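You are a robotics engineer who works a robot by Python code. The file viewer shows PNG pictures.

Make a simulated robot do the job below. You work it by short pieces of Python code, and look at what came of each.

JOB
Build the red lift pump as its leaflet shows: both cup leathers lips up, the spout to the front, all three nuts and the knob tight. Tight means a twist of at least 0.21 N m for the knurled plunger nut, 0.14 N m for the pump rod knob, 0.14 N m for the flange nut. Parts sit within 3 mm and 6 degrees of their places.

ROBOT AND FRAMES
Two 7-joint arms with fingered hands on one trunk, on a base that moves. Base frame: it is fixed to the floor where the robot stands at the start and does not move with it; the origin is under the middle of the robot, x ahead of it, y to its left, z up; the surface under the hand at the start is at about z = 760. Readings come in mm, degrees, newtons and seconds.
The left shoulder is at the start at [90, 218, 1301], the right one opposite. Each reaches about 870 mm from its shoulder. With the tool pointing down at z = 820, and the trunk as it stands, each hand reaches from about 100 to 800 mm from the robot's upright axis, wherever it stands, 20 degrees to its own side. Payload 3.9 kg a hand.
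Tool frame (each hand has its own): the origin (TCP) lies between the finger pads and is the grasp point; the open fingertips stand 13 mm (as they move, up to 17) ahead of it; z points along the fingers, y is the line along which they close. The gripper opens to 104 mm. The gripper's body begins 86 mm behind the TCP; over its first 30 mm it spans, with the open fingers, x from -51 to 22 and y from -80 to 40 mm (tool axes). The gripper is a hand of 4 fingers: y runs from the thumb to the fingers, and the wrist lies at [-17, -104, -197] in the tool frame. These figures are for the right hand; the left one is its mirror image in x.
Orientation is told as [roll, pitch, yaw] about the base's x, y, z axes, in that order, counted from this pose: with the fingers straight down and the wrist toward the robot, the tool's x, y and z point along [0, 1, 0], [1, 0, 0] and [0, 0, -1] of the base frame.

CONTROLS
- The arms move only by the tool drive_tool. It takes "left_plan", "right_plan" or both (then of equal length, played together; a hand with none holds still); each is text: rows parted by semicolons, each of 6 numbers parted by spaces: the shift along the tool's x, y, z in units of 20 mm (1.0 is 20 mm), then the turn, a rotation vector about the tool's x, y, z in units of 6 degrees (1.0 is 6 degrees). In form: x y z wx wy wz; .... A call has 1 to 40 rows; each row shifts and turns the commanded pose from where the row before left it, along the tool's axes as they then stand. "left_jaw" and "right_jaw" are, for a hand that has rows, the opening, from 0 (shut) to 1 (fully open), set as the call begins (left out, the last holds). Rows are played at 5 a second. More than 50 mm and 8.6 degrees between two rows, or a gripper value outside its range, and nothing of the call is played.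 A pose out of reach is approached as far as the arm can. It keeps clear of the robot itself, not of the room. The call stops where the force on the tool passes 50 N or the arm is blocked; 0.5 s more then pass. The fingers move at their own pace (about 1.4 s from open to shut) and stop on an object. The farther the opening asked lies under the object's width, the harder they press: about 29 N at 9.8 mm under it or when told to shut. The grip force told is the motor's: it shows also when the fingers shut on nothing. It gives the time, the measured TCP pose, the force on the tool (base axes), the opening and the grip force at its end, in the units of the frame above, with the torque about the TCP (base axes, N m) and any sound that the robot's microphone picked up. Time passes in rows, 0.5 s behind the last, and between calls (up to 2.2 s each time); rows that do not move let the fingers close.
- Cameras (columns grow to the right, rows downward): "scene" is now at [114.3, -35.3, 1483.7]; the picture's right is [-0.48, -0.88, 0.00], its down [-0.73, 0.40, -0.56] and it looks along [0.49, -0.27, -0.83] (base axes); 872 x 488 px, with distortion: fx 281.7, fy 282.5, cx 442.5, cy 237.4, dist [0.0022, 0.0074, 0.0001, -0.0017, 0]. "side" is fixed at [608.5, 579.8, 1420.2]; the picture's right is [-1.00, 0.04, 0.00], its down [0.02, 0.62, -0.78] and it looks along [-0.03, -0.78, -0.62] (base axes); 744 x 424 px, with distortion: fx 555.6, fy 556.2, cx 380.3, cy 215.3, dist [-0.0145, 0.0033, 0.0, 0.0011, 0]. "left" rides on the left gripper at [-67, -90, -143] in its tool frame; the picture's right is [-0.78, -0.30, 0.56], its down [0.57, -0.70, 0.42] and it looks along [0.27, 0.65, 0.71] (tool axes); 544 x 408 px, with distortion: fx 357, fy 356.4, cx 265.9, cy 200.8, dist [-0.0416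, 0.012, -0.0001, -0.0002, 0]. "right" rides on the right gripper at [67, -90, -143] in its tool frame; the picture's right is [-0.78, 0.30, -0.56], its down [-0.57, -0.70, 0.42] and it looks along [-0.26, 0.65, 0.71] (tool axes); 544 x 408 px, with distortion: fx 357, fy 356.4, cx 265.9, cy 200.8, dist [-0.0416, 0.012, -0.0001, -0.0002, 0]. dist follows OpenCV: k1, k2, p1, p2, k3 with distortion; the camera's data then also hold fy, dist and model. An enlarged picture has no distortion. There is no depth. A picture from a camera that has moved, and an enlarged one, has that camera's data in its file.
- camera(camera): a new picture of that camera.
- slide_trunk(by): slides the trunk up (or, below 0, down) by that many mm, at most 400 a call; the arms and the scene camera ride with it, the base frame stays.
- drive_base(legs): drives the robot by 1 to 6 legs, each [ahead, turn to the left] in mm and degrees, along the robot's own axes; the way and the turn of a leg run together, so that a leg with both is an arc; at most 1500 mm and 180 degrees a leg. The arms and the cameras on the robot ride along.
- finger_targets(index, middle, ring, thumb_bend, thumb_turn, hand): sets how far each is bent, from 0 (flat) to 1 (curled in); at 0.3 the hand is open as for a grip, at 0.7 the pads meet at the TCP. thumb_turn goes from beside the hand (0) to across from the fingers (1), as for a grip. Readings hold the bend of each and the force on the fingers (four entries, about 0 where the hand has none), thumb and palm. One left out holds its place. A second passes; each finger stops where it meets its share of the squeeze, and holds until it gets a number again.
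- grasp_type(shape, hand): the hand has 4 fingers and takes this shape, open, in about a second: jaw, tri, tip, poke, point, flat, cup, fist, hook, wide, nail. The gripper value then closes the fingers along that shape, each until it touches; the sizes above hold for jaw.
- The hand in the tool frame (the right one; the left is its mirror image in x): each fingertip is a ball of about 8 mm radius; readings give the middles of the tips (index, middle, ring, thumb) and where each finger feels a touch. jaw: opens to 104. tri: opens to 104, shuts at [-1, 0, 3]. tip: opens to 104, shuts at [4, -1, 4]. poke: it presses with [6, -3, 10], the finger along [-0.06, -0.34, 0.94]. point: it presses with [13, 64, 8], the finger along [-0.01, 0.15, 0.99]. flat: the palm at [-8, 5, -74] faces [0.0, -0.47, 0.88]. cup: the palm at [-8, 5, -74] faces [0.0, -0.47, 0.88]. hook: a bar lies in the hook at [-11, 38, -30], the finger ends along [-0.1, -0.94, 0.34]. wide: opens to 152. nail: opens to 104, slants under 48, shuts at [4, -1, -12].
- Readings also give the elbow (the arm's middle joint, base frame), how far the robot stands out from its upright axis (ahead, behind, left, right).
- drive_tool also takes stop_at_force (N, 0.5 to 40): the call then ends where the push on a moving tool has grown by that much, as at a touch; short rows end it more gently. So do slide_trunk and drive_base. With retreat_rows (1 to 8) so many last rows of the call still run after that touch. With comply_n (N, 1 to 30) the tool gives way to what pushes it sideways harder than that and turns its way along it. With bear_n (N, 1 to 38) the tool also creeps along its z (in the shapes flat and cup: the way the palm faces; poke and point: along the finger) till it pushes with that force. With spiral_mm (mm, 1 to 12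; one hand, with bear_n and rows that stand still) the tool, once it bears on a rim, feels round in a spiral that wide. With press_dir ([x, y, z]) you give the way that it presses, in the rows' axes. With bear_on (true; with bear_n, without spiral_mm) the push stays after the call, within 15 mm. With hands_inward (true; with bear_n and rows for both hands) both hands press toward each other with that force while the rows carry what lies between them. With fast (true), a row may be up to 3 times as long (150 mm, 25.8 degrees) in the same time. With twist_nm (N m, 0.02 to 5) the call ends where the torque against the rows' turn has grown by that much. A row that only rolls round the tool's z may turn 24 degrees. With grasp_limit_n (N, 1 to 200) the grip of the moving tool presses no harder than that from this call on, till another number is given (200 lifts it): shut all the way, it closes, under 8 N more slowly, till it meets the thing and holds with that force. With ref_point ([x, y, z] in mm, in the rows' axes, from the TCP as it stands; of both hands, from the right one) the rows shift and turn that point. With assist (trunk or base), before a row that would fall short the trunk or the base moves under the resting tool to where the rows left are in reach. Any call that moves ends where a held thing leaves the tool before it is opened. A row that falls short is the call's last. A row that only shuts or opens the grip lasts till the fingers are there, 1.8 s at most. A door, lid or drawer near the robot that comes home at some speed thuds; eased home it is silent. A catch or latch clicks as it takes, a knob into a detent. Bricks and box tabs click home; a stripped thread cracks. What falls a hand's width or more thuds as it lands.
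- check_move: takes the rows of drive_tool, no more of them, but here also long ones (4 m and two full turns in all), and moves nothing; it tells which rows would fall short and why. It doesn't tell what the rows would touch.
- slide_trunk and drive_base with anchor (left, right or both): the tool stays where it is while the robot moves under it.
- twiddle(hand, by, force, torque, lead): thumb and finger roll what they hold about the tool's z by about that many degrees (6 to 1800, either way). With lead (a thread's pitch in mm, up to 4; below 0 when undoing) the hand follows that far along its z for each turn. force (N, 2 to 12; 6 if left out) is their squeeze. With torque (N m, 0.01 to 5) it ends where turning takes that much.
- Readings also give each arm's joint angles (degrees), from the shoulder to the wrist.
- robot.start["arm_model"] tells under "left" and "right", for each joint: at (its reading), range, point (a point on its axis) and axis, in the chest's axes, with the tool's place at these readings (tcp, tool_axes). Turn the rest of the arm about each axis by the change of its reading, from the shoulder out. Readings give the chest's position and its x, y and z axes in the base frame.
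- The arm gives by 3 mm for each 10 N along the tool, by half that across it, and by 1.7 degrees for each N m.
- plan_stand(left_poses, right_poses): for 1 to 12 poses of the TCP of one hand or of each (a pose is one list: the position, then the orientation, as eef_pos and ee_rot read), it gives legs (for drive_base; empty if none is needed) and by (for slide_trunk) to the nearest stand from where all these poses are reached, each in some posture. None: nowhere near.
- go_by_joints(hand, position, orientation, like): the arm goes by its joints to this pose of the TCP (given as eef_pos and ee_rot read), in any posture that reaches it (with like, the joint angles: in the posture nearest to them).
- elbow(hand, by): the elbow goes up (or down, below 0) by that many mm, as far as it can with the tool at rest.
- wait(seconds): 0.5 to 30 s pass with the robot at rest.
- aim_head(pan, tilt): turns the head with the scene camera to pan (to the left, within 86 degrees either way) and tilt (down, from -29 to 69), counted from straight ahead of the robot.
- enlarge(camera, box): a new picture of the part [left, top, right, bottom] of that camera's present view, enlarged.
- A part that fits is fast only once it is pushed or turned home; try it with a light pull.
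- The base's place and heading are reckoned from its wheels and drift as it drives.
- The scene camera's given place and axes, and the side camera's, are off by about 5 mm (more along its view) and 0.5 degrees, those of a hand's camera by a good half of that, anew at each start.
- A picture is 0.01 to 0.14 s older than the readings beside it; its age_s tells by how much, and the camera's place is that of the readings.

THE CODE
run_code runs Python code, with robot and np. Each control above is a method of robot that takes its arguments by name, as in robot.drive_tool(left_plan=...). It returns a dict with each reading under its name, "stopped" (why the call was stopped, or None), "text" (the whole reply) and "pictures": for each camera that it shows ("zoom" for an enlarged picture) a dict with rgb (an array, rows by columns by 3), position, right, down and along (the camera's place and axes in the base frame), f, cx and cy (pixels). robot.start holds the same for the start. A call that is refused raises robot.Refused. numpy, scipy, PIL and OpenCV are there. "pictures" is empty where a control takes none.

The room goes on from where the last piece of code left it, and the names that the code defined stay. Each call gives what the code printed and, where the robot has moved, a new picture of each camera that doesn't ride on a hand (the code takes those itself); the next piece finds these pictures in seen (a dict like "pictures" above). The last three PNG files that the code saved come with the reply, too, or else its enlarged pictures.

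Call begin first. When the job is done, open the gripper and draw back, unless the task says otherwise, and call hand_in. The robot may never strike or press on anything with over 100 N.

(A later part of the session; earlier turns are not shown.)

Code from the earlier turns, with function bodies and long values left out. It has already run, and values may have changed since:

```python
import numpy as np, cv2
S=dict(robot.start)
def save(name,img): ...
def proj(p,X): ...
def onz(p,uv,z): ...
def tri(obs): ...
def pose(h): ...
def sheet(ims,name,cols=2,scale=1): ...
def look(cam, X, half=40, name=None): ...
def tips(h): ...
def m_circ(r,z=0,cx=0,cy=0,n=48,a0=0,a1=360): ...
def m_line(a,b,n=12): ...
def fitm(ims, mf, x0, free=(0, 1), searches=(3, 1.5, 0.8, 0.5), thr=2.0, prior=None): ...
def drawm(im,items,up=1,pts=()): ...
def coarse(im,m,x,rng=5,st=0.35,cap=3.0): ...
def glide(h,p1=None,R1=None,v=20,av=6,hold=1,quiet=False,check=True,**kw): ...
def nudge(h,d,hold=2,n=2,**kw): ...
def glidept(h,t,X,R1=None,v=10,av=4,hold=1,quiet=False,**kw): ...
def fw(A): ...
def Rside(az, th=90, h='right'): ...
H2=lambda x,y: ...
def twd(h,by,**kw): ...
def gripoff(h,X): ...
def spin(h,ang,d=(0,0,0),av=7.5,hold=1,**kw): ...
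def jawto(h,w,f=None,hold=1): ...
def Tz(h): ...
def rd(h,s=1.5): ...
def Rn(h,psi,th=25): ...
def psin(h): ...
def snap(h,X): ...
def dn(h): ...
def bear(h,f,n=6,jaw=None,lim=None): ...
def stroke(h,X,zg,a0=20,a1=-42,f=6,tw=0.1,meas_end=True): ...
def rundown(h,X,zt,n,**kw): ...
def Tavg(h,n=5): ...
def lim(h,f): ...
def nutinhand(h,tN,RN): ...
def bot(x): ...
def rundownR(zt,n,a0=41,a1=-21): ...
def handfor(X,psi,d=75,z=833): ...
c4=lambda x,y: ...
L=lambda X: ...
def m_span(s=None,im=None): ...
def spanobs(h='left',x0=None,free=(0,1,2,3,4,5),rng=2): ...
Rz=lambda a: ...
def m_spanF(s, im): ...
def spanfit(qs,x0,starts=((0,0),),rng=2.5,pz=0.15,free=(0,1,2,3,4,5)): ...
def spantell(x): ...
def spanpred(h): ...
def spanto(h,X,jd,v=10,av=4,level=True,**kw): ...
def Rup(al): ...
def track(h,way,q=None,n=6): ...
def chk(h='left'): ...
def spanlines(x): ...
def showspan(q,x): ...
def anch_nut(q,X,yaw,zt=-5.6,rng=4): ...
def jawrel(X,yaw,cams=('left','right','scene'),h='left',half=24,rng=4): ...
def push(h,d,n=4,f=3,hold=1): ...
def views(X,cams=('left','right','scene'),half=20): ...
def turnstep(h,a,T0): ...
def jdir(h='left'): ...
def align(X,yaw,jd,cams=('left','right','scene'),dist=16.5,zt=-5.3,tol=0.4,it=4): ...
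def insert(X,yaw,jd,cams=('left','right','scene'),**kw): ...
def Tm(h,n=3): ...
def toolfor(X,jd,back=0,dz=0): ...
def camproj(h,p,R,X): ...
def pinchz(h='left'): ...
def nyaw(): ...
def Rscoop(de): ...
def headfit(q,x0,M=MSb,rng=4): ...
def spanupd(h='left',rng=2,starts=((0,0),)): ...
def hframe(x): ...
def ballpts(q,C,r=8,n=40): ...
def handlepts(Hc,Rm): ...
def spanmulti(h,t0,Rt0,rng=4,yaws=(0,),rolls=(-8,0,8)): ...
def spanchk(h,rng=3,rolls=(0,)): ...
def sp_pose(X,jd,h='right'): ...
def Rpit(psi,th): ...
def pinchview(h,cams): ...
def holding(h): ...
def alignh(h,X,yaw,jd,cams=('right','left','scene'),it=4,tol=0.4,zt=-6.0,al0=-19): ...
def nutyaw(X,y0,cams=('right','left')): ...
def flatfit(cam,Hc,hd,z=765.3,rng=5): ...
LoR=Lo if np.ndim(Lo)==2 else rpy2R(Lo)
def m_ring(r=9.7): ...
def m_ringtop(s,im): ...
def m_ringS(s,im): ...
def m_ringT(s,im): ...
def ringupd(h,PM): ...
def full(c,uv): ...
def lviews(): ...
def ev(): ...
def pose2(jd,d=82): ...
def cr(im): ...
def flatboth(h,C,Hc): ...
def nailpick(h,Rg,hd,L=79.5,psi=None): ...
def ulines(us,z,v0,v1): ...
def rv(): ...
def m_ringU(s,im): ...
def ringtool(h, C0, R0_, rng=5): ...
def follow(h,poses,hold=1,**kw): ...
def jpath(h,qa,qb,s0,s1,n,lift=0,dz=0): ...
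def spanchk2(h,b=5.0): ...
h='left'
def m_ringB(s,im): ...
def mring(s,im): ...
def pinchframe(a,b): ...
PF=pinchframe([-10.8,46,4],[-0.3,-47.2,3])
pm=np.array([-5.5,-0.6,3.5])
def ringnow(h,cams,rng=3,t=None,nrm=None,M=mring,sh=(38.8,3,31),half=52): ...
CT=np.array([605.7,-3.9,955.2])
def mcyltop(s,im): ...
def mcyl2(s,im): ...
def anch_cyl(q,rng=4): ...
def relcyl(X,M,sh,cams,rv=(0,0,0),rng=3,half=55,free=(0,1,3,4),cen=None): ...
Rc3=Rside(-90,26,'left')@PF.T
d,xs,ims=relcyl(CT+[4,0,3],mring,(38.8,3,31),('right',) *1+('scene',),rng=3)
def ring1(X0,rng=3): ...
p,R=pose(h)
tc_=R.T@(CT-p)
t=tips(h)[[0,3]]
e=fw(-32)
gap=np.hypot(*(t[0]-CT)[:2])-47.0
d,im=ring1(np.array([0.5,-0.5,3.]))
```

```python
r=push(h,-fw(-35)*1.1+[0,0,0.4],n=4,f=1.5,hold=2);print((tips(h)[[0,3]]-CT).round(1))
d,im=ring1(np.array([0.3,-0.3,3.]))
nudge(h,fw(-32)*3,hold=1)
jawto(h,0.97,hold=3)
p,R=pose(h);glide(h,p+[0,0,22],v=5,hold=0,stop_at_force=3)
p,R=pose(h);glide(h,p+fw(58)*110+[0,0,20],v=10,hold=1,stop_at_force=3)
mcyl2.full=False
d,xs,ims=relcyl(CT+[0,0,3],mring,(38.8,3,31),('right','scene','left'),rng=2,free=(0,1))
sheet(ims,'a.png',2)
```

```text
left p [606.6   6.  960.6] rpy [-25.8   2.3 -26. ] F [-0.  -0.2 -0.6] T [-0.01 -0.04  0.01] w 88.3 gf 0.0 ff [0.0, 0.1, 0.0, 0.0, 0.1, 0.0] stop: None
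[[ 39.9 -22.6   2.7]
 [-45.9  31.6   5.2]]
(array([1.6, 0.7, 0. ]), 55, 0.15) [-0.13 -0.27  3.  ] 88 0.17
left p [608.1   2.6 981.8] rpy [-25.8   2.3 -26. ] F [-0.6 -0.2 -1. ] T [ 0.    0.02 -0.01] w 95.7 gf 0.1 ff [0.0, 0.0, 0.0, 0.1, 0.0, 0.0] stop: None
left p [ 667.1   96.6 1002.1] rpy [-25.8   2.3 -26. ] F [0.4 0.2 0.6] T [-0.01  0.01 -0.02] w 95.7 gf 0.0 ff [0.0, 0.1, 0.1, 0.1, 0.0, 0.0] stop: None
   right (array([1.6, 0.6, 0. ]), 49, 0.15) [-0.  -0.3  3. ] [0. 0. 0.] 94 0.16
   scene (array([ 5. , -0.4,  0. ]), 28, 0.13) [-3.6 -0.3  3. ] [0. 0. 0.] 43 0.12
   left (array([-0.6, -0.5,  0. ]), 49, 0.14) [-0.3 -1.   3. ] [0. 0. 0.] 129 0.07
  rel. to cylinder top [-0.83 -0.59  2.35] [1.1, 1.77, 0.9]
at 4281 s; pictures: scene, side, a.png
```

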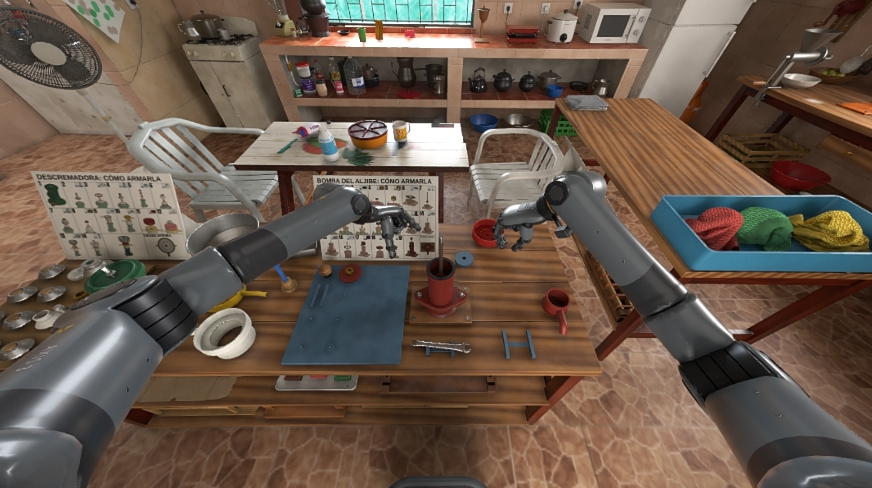

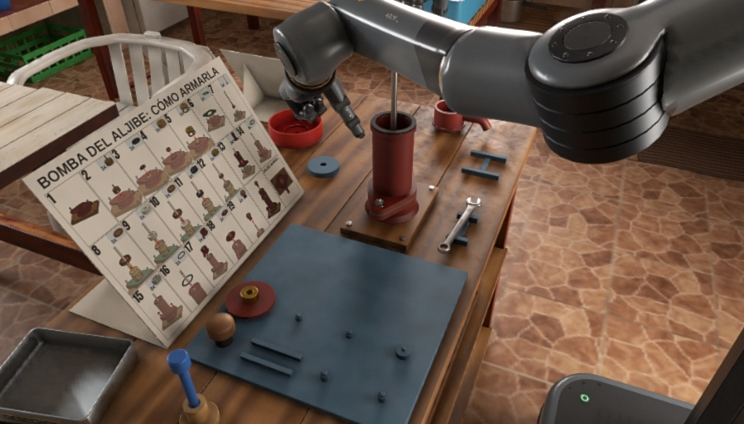

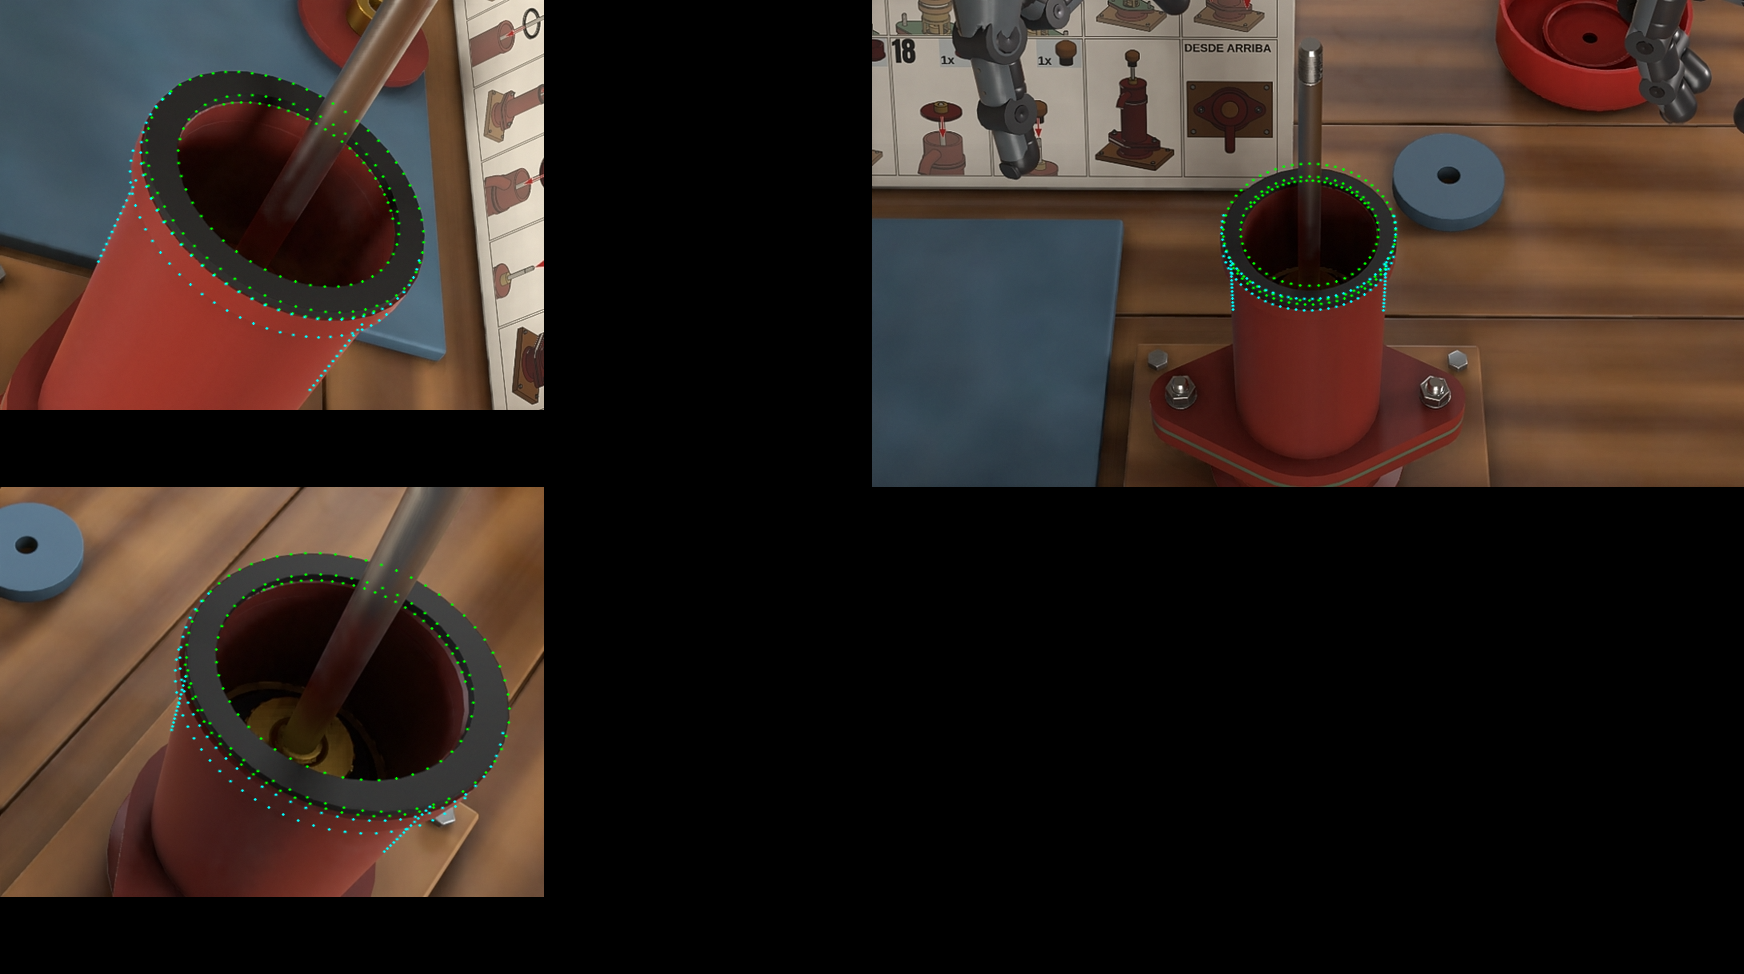

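```python
p,R=pose('left');glide('left',p+[0,55,10],v=15)
h='right'
Rs=Rside(45,30)
SC=np.array([602.3,-367.5,814.])
track(h,[((590,-330,960),Rs),((570,-350,880),Rs),((602,-367,797),Rs),((602,-367,900),Rs),((605,-150,1120),Rs),((605,-4,1120),Rs),((605,-4,985),Rs)])
glide(h,(590,-330,960),Rs,v=20)
jawto(h,1.0,hold=3)
glide(h,(565,-385,885),Rs,v=15,hold=2)
qs=[look(c,SC+[-20,0,-25],60) for c in ('right','side','scene')]
sheet([robot.camera(camera='right')['pictures']['right']['rgb']]+[q['rgb'] for q in qs],'a.png',2)
```

```text
left p [ 669.6  150.4 1011.7] rpy [-25.8   2.3 -26. ] F [0.5 0.  0.4] T [0.01 0.04 0.01] w 95.7 gf 0.0 ff [0.0, 0.0, 0.0, 0.0, 0.1, 0.0] stop: None
    0.5 [  8.  35. -11. 104.  41. -56.  15.] 0.0 40 [ 141. -381. 1124.]
    1.0 [ -1.  12.  -0. 102.   0. -56.  60.] 0.0 35 [  96. -284. 1076.]
    0.5 [ -3.  12.   0.  97.   0. -49.  60.] 0.0 35 [  85. -283. 1075.]
    1.0 [ -4.  12.   0.  91.   1. -42.  59.] 0.0 35 [  78. -282. 1075.]
    0.5 [  1.  12.   1.  79.   1. -35.  59.] 0.0 35 [ 103. -282. 1076.]
    1.0 [  7.  12.   2.  65.   1. -26.  59.] 0.0 35 [ 136. -281. 1081.]
    0.5 [  3.  13.   1.  78.   3. -36.  59.] 0.0 36 [ 118. -289. 1080.]
    1.0 [  2.  15.   1.  88.   4. -44.  59.] 0.0 38 [ 109. -298. 1081.]
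    0.5 [  3.   7.  -6. 107.  -9. -65.  65.] 0.0 30 [ 117. -254. 1074.]
    1.0 [ 14.  -1. -16. 113. -19. -85.  71.] 0.0 22 [ 171. -207. 1086.]
    0.5 [ 17.  -5. -23. 107. -26. -87.  78.] 0.0 18 [ 179. -178. 1092.]
    1.0 [ 21. -10. -29.  99. -31. -87.  85.] 0.0 13 [ 191. -148. 1103.]
    0.5 [ 15.  -8. -32.  94. -32. -78.  90.] 0.0 15 [ 168. -163. 1091.]
    1.0 [ 12.  -6. -33.  87. -34. -69.  96.] 0.0 17 [ 155. -174. 1084.]
right p [ 589.  -331.2  959.3] rpy [ 29.9  -0.4 -45. ] F [ 0.5 -0.3  0.5] T [-0.01 -0.04 -0.01] w 15.5 gf 0.1 ff [0.0, 0.1, 0.1, 0.0, 0.1, 0.0] stop: None
right p [ 564.9 -384.8  885.8] rpy [ 30.2  -0.1 -45. ] F [-0.2 -0.8  0.8] T [ 0.04 -0.01  0.02] w 96.3 gf 0.1 ff [0.1, 0.1, 0.1, 0.1, 0.0, 0.0] stop: None
at 4293 s; pictures: scene, side, a.png
```

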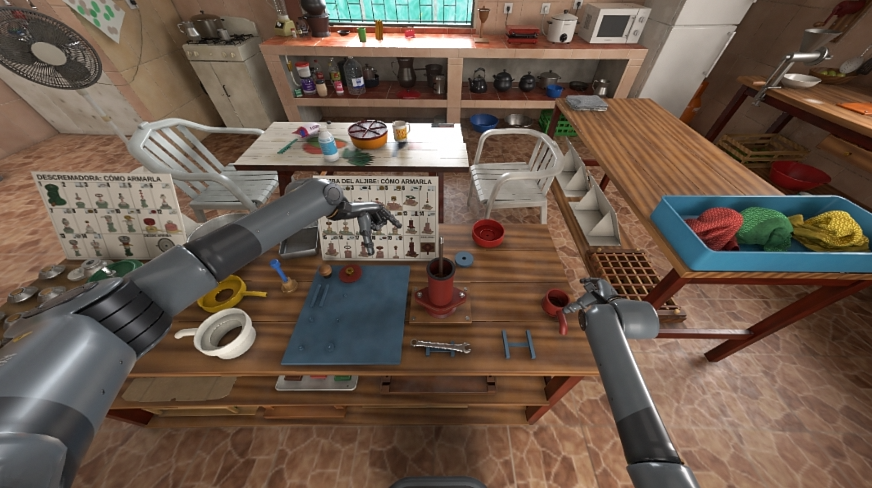

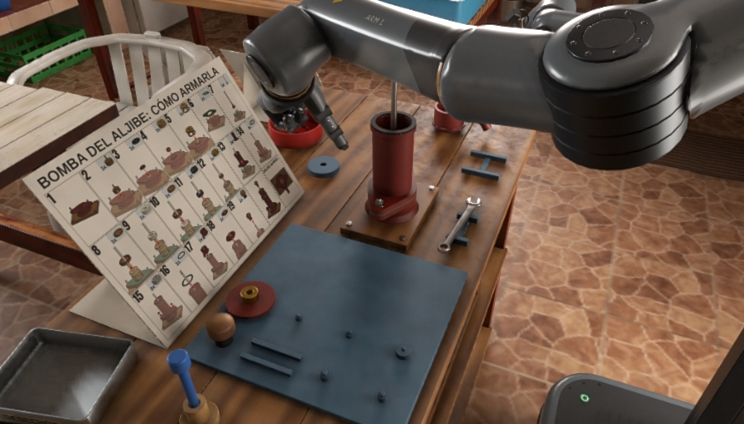

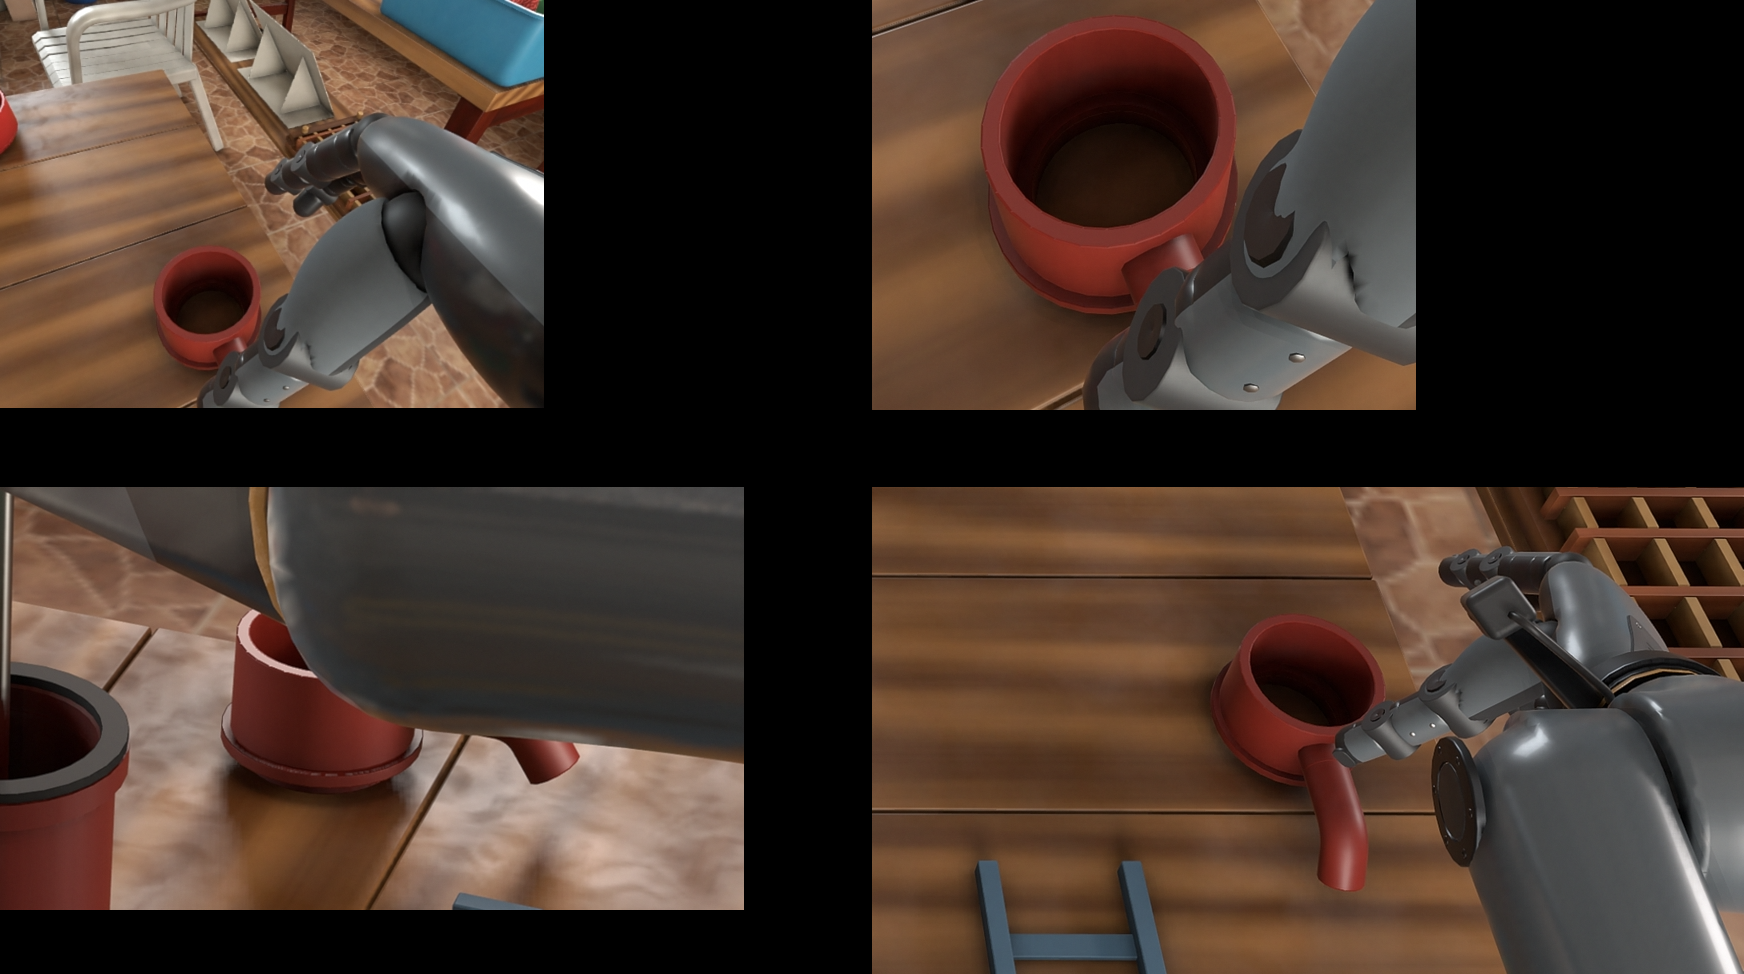

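```python
glide('left',(540,400,1000),[0,0,0],v=25)
glide(h,(545,-440,880),Rside(45,40),v=15,hold=2)
qs=[look(c,SC+[-25,0,-25],50) for c in ('right','side','scene')]
sheet([robot.camera(camera='right')['pictures']['right']['rgb']]+[q['rgb'] for q in qs],'a.png',2)
```

```text
left p [537.5 401.6 998.5] rpy [-0.1 -0.1  0.1] F [-0.2 -0.2 -0.3] T [-0.01  0.01  0.  ] w 95.7 gf 0.0 ff [0.0, 0.0, 0.1, 0.0, 0.1, 0.0] stop: None
right p [ 544.5 -440.1  878.6] rpy [ 39.8   0.4 -45.1] F [-0.3  0.7  0.3] T [-0.02  0.   -0.01] w 96.3 gf 0.2 ff [0.0, 0.1, 0.1, 0.0, 0.1, 0.0] stop: None
at 4300 s; pictures: scene, side, a.png
```

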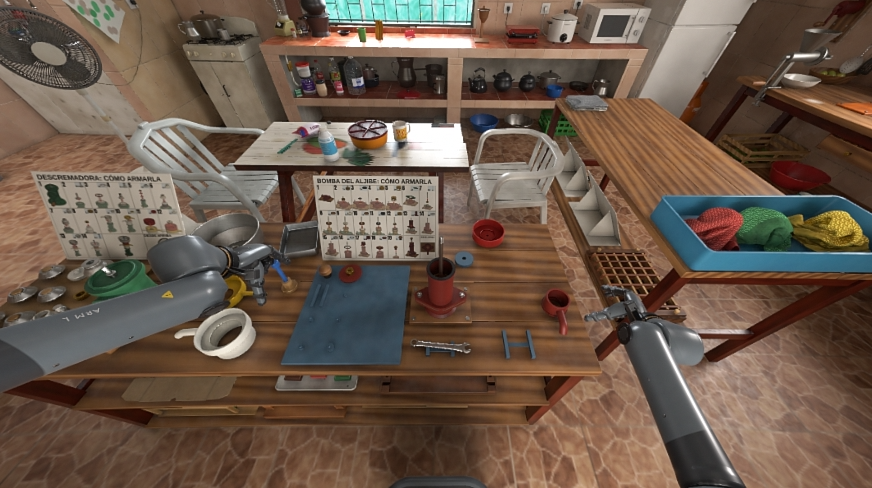

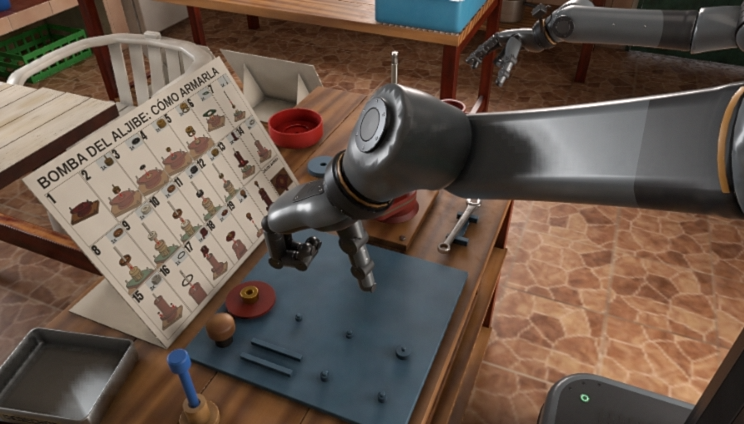

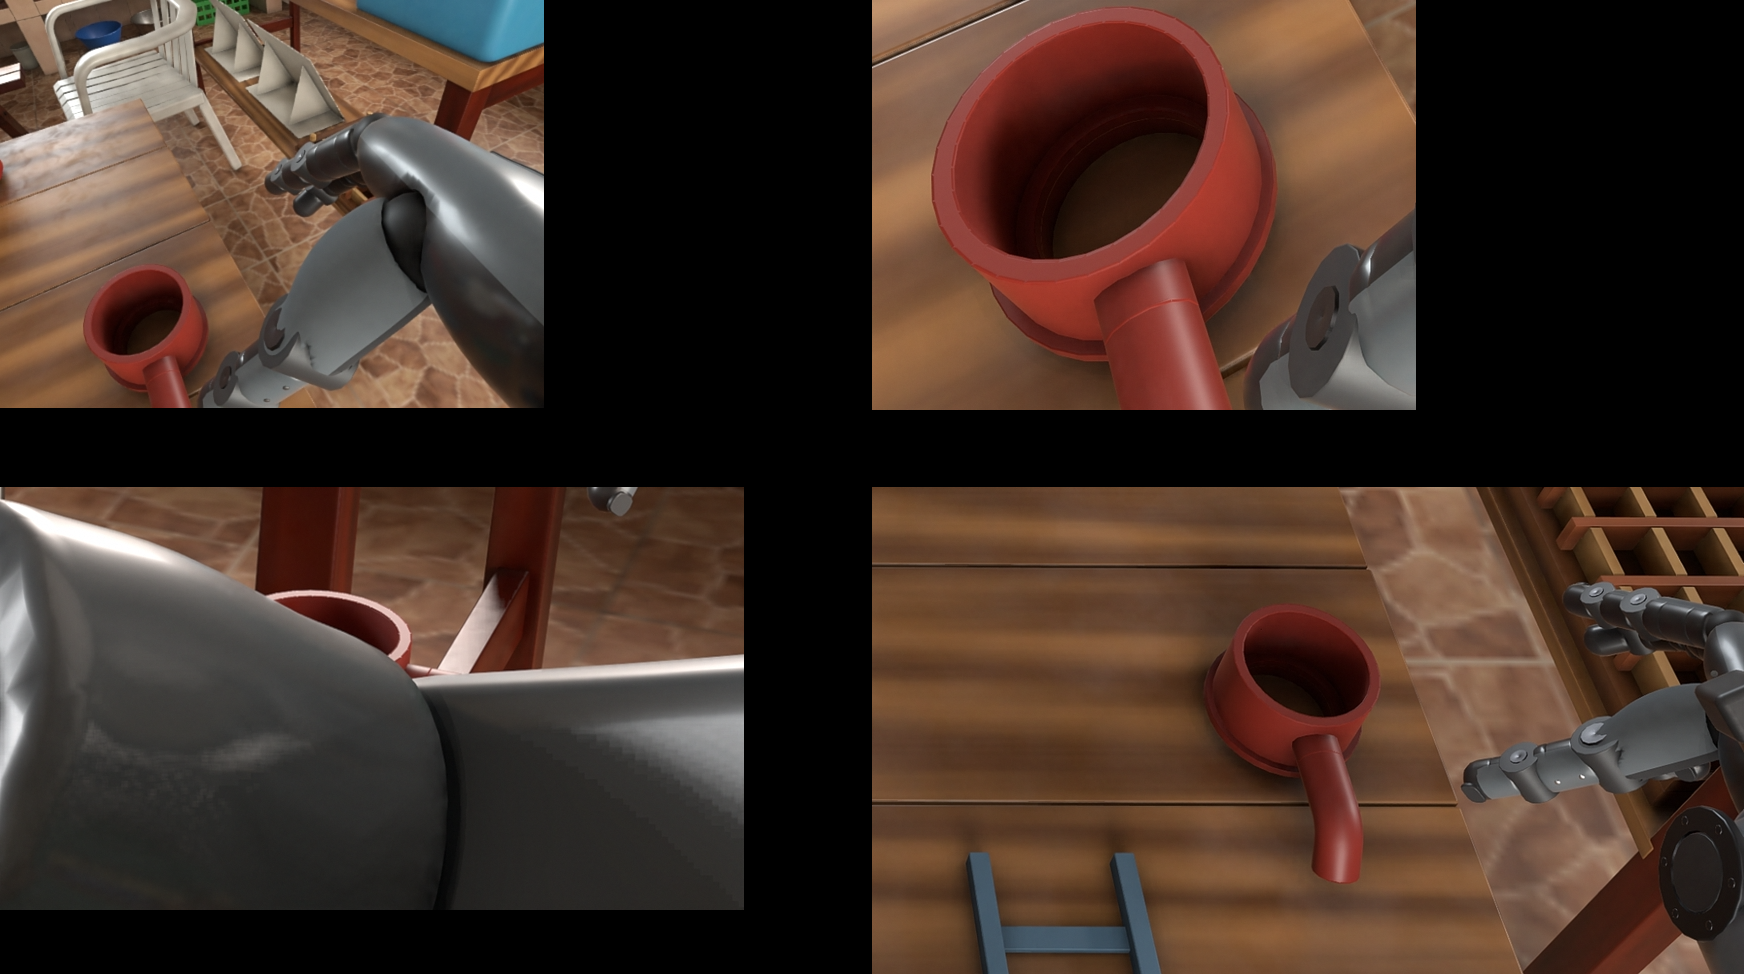

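```python
glide('left',(520,330,970),LoR,v=25)
qs=[look(c,SC+[-25,0,-25],50) for c in ('right','side','scene')]
from PIL import Image
q=qs[1];Image.fromarray(cv2.resize(q['rgb'],None,fx=2,fy=2,interpolation=cv2.INTER_CUBIC)).save('a.png')
```

```text
left p [520.4 330.5 970.9] rpy [-79.7   0.2  11.6] F [-0.3  0.4 -0.6] T [ 0.01 -0.03  0.02] w 95.6 gf 0.0 ff [0.1, 0.0, 0.0, 0.0, 0.0, 0.0] stop: None
at 4307 s; pictures: scene, side, a.png
```

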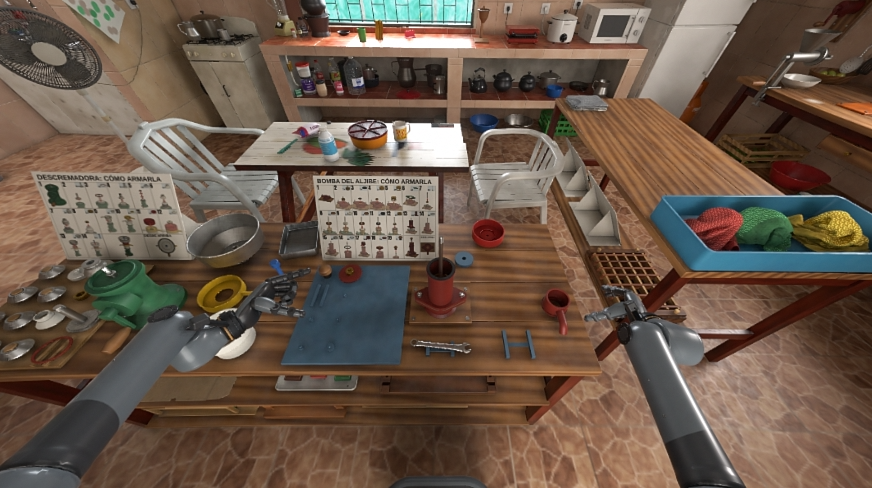

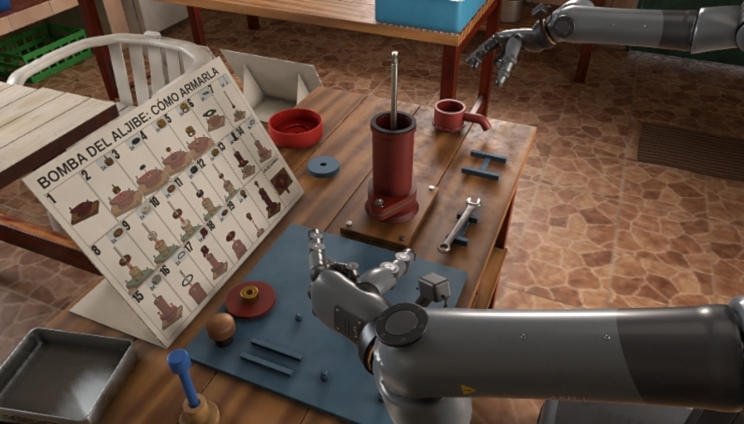

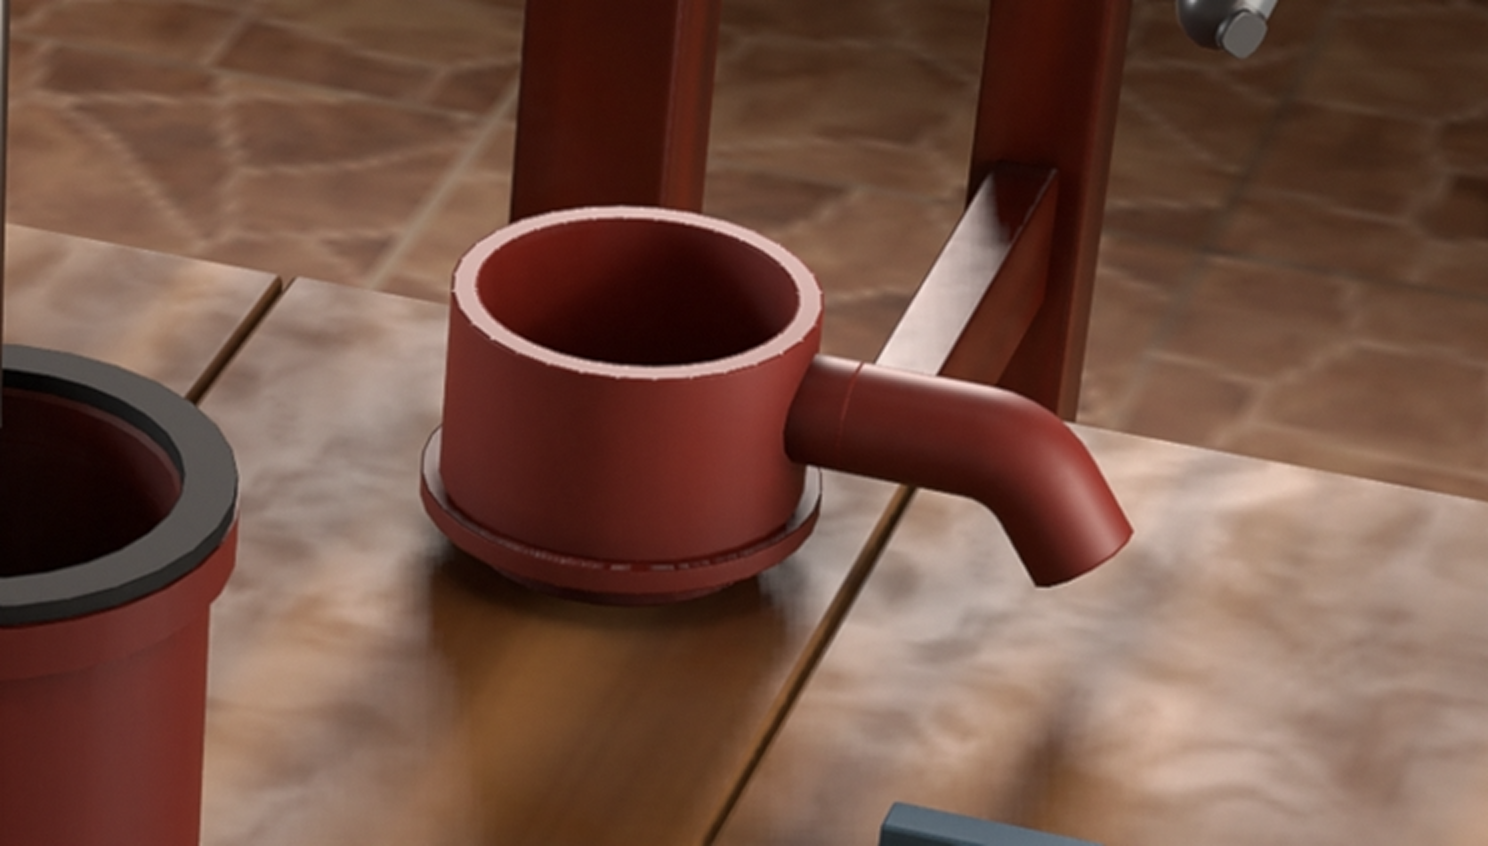

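```python
def mspout(s,im,parts='rbfsp'):
    # s: ro, ri, rf, zf1, zf2, rs, zs, zp, rp
    ro,ri,rf,zf1,zf2,rs,zs,zp,rp=s
    v=mspout.R.T@(im['position']-mspout.at);a=np.degrees(np.arctan2(v[1],v[0]));o=[]
    if 'r' in parts: o+=[m_circ(ro-0.3,n=56),m_circ(ri+0.3,n=44)]
    if 'b' in parts:
        b=np.degrees(np.arccos(ro/np.hypot(v[0],v[1])))
        for sg in (1,-1):
            c=np.radians(a+sg*b);o.append(m_line([ro*np.cos(c),ro*np.sin(c),-4],[ro*np.cos(c),ro*np.sin(c),-28],10))
    if 'f' in parts: o+=[m_circ(rf,zf2,n=36,a0=a-80,a1=a+80),m_circ(rf,zf1,n=36,a0=a-105,a1=a+105)]
    if 's' in parts and v[2]<0.8*np.hypot(v[0],v[1]): o+=[m_circ(rs,zs,n=12,a0=a-35,a1=a+35)]
    if 'p' in parts:
        w=np.array([0,v[1],v[2]-zp]);L=np.linalg.norm(w);w/=L;nn=np.cross([1,0,0],w)
        for sg in (1,-1):
            e=rp*(sg*nn*np.sqrt(1-(rp/L)**2)+w*rp/L)+[0,0,zp];o.append(m_line(e+[-42,0,0],e+[-68,0,0],16))
    return np.vstack(o)
mspout.at=SC;mspout.R=np.eye(3)
sh0=[36,31,39.8,-38,-43,30,-54,-15,10.5]
obs=[];ims=[];xs=[]
for q in qs:
    x0=coarse(q,lambda s,im:mspout(s,im,'rb'),np.r_[SC,0,0,0,sh0],4)
    x,n,m=fitm([q],lambda s,im:mspout(s,im,'rb'),x0,free=(0,1,6,7),searches=(1.2,.8,.5,.3));print(x[[0,1,2,6,7]].round(1),n,m);obs.append((q,proj(q,x[:3])));xs.append(x)
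SC,e=tri(obs);print(SC,e)
qa=[]
for (q,uv) in obs:
    X=onz(q,uv,SC[2]);q2=dict(q);q2['position']=q['position']+(SC-X);qa.append(q2)
x=np.r_[SC,0,0,3,sh0]
x,n,m=fitm(qa,mspout,x,free=(5,6,7,8,9,10,12,13,14),searches=(3,2,1.2,.8,.5,.3));print(x.round(1),n,m)
sheet([drawm(q,[(mspout,x)]) for q in qa],'a.png',2)
```

```text
[ 604.1 -366.6  814.    36.7   31. ] 85 0.1
[ 600.9 -366.8  814.    36.1   30.9] 94 0.11
[ 601.1 -366.3  814.    36.4   30.7] 80 0.13
[ 601.67 -366.56  814.54] [1.71, 0.92, 0.83]
[ 601.7 -366.6  814.5    0.     0.    -0.3   36.5   30.7   40.1  -39.6  -44.5   30.   -53.3  -11.2   11.3] 348 0.16
at 4307 s; pictures: a.png
```

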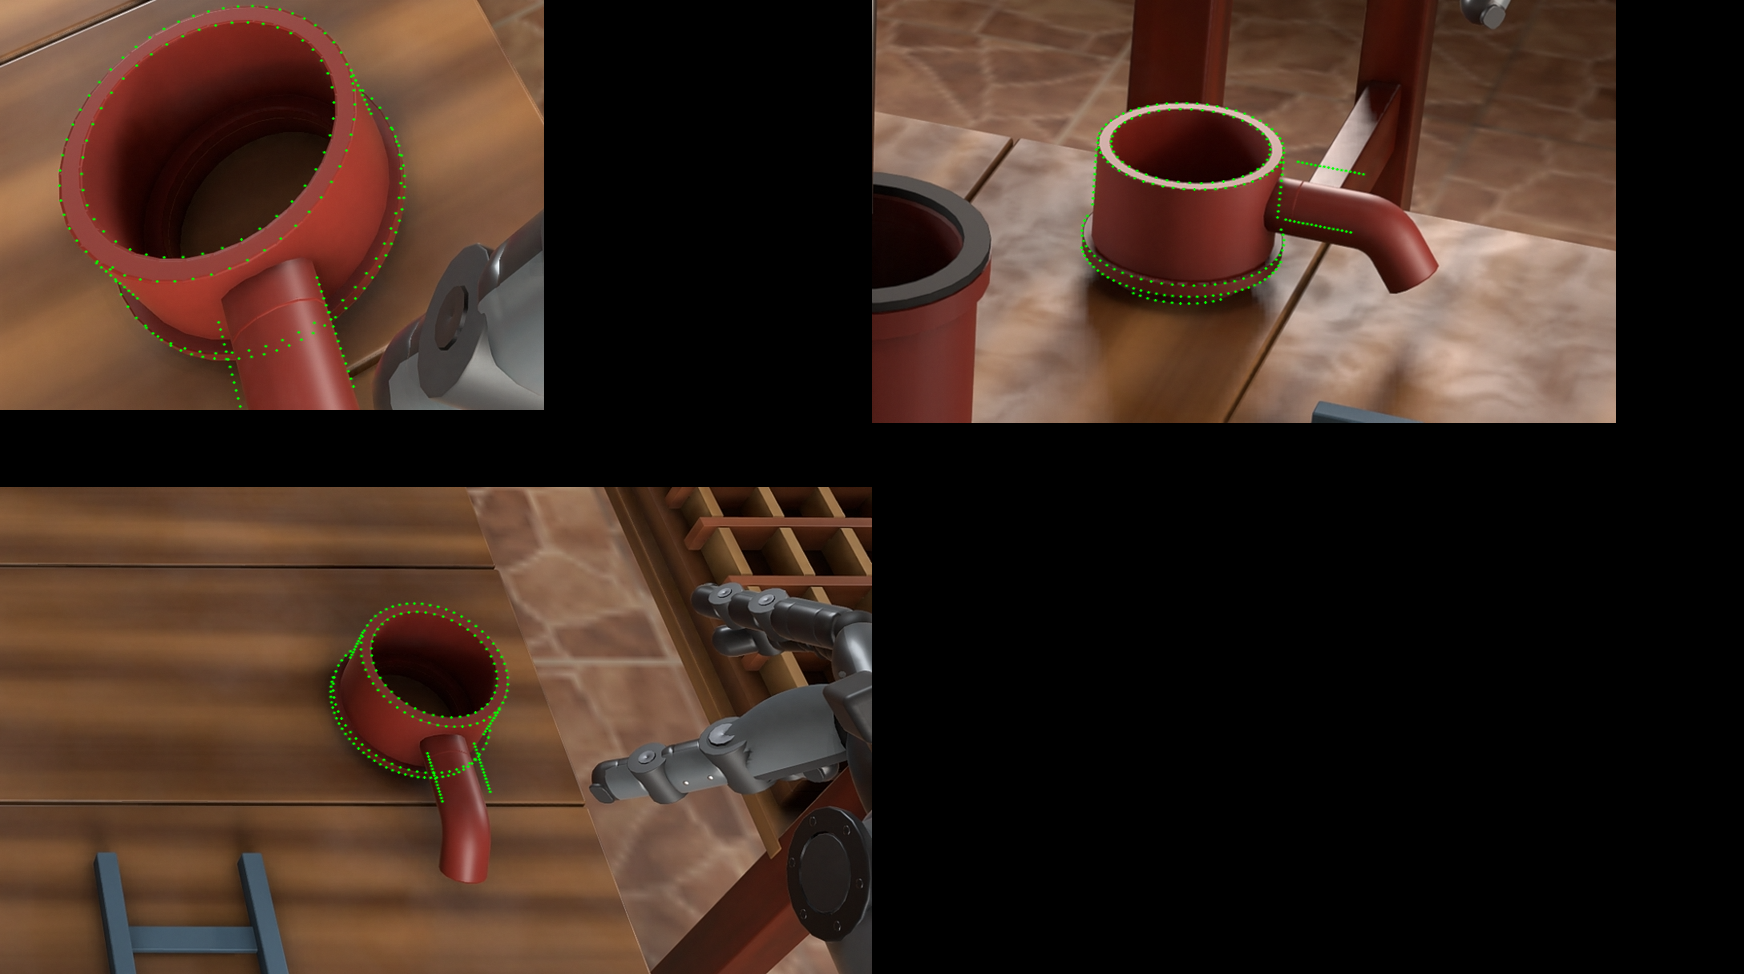

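```python
best=None
for zp in (-17,-19,-21):
  for yw in (-2,0,2):
    x1=x.copy();x1[13]=zp;x1[14]=10.3;x1[5]=yw
    y,n,m=fitm(qa,lambda s,im:mspout(s,im,'p'),x1,free=(5,13,14),searches=(1.5,1,.6,.4))
    print(zp,yw,y[[5,13,14]].round(1),n,m)
    if best is None or n>best[1]: best=(y,n)
xS=best[0];SH=xS[6:].copy()
sheet([drawm(q,[(mspout,xS)]) for q in qa],'a.png',2)
```

```text
-17 -2 [ -0.8 -17.8  10.8] 63 0.07
-17 0 [ -0.8 -17.8  10.8] 63 0.06
-17 2 [  0.5 -17.4   9.6] 40 0.17
-19 -2 [ -2.5 -18.2   9.7] 47 0.12
-19 0 [ -0.8 -17.8  10.8] 63 0.07
-19 2 [  2.7 -19.9  10.5] 30 0.19
-21 -2 [ -2.5 -21.6  10.1] 30 0.17
-21 0 [ -0.7 -20.   10.5] 55 0.06
-21 2 [  1.8 -20.4   9.7] 33 0.14
at 4307 s; pictures: a.png
```

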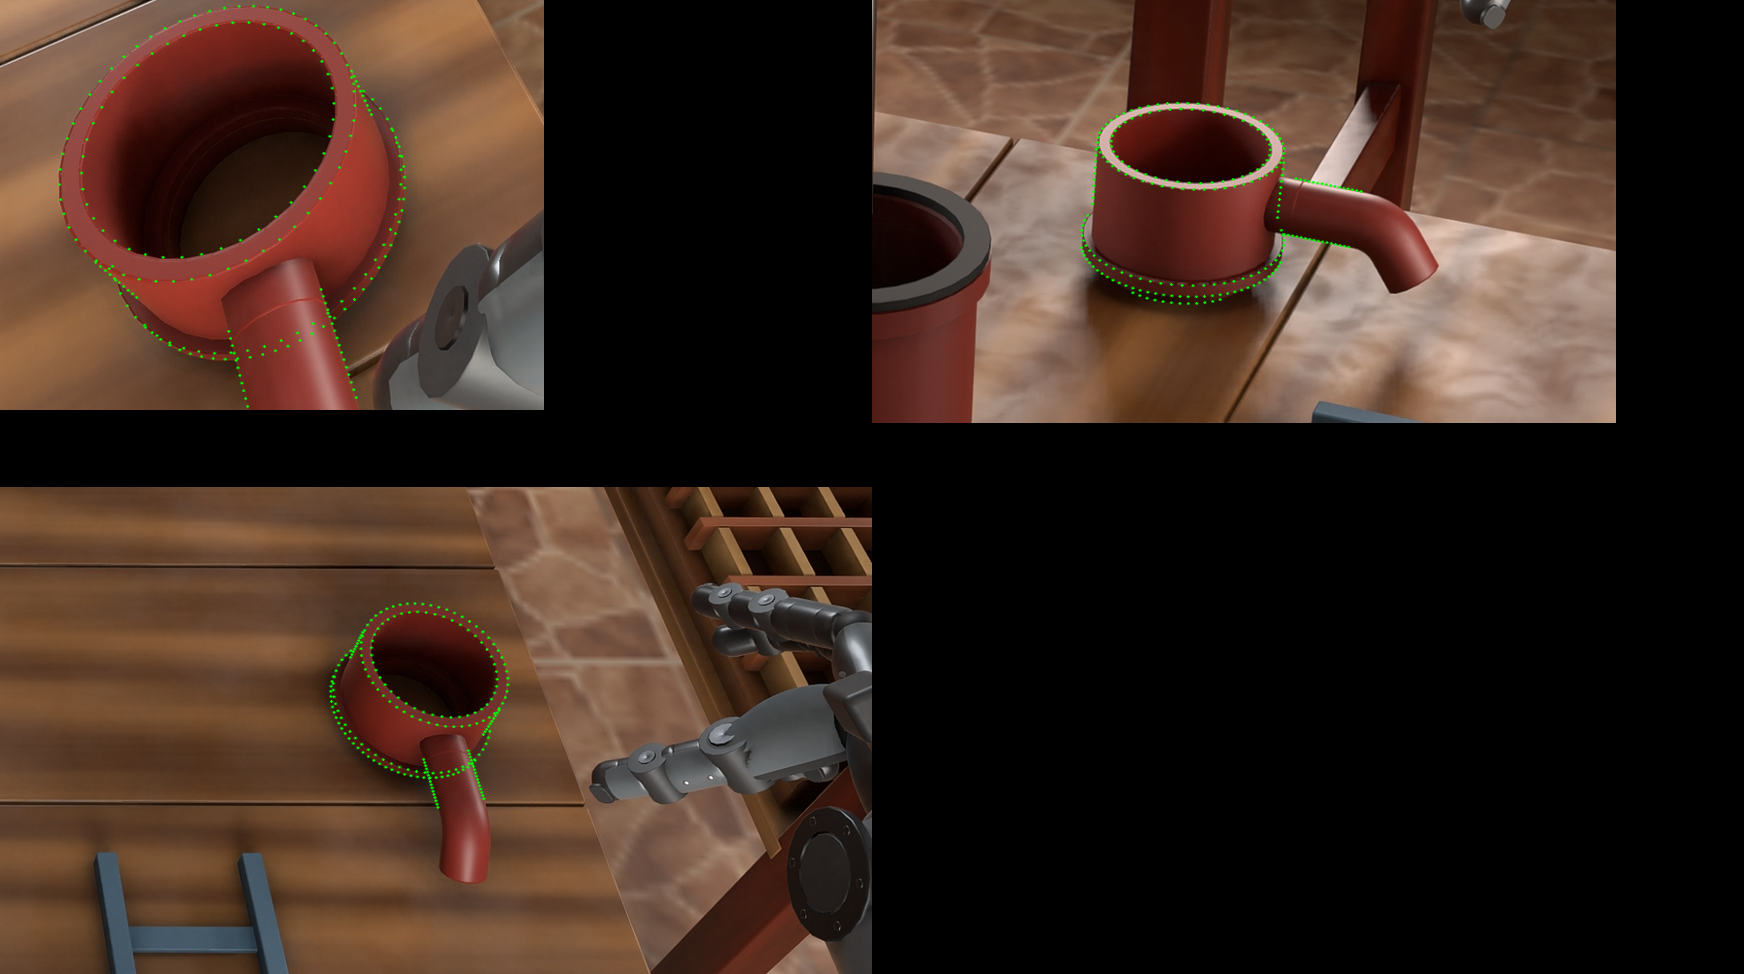

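```python
tcS=np.array([0,-1,3.5])
jawto(h,0.93,hold=2);print(S['right_fingertips'],S['right_gripper_width'])
glidept(h,tcS,SC+[0,0,45],Rs,v=12,hold=2)
glidept(h,tcS,SC+[0.5,0,-5],Rs,v=5,hold=1,stop_at_force=3)
glidept(h,tcS,SC+[0.5,0,-18],Rs,v=3,hold=2,stop_at_force=3)
print((tips(h)-SC).round(1),np.hypot(*(tips(h)-SC)[:,:2].T).round(1))
qs=[look(c,SC+[-10,0,-20],55) for c in ('right','side','scene')]
sheet([drawm(q,[(mspout,xS)]) for q in qs],'a.png',2)
```

```text
[[11.6, 55.9, 4.3], [-11.1, 56.6, 3.6], [-29.9, -6.9, -53.5], [1.4, -57.3, 1.9]] 92.2
  at [ 604.5 -366.7  860.2] F [-0.1  0.  -0.1] [3.1, 11.9, 3.4, 80.5, 3.4, -38.5, 55.4] 
  at [ 599.5 -366.2  810. ] F [0.8 0.5 0.9] [4.7, 13.1, 0.2, 69.6, 1.7, -29.0, 59.9] 
  at [ 602.5 -367.4  797.3] F [ 0.6  0.3 -0.2] [6.4, 12.4, 0.7, 65.1, 0.4, -26.2, 60.0] 
[[ 48.4 -33.6 -11.8]
 [ 34.8 -48.3 -22.5]
 [-41.9 -34.8  17.3]
 [-39.   38.2 -16.5]] [58.9 59.6 54.5 54.6]
at 4318 s; pictures: scene, side, a.png
```

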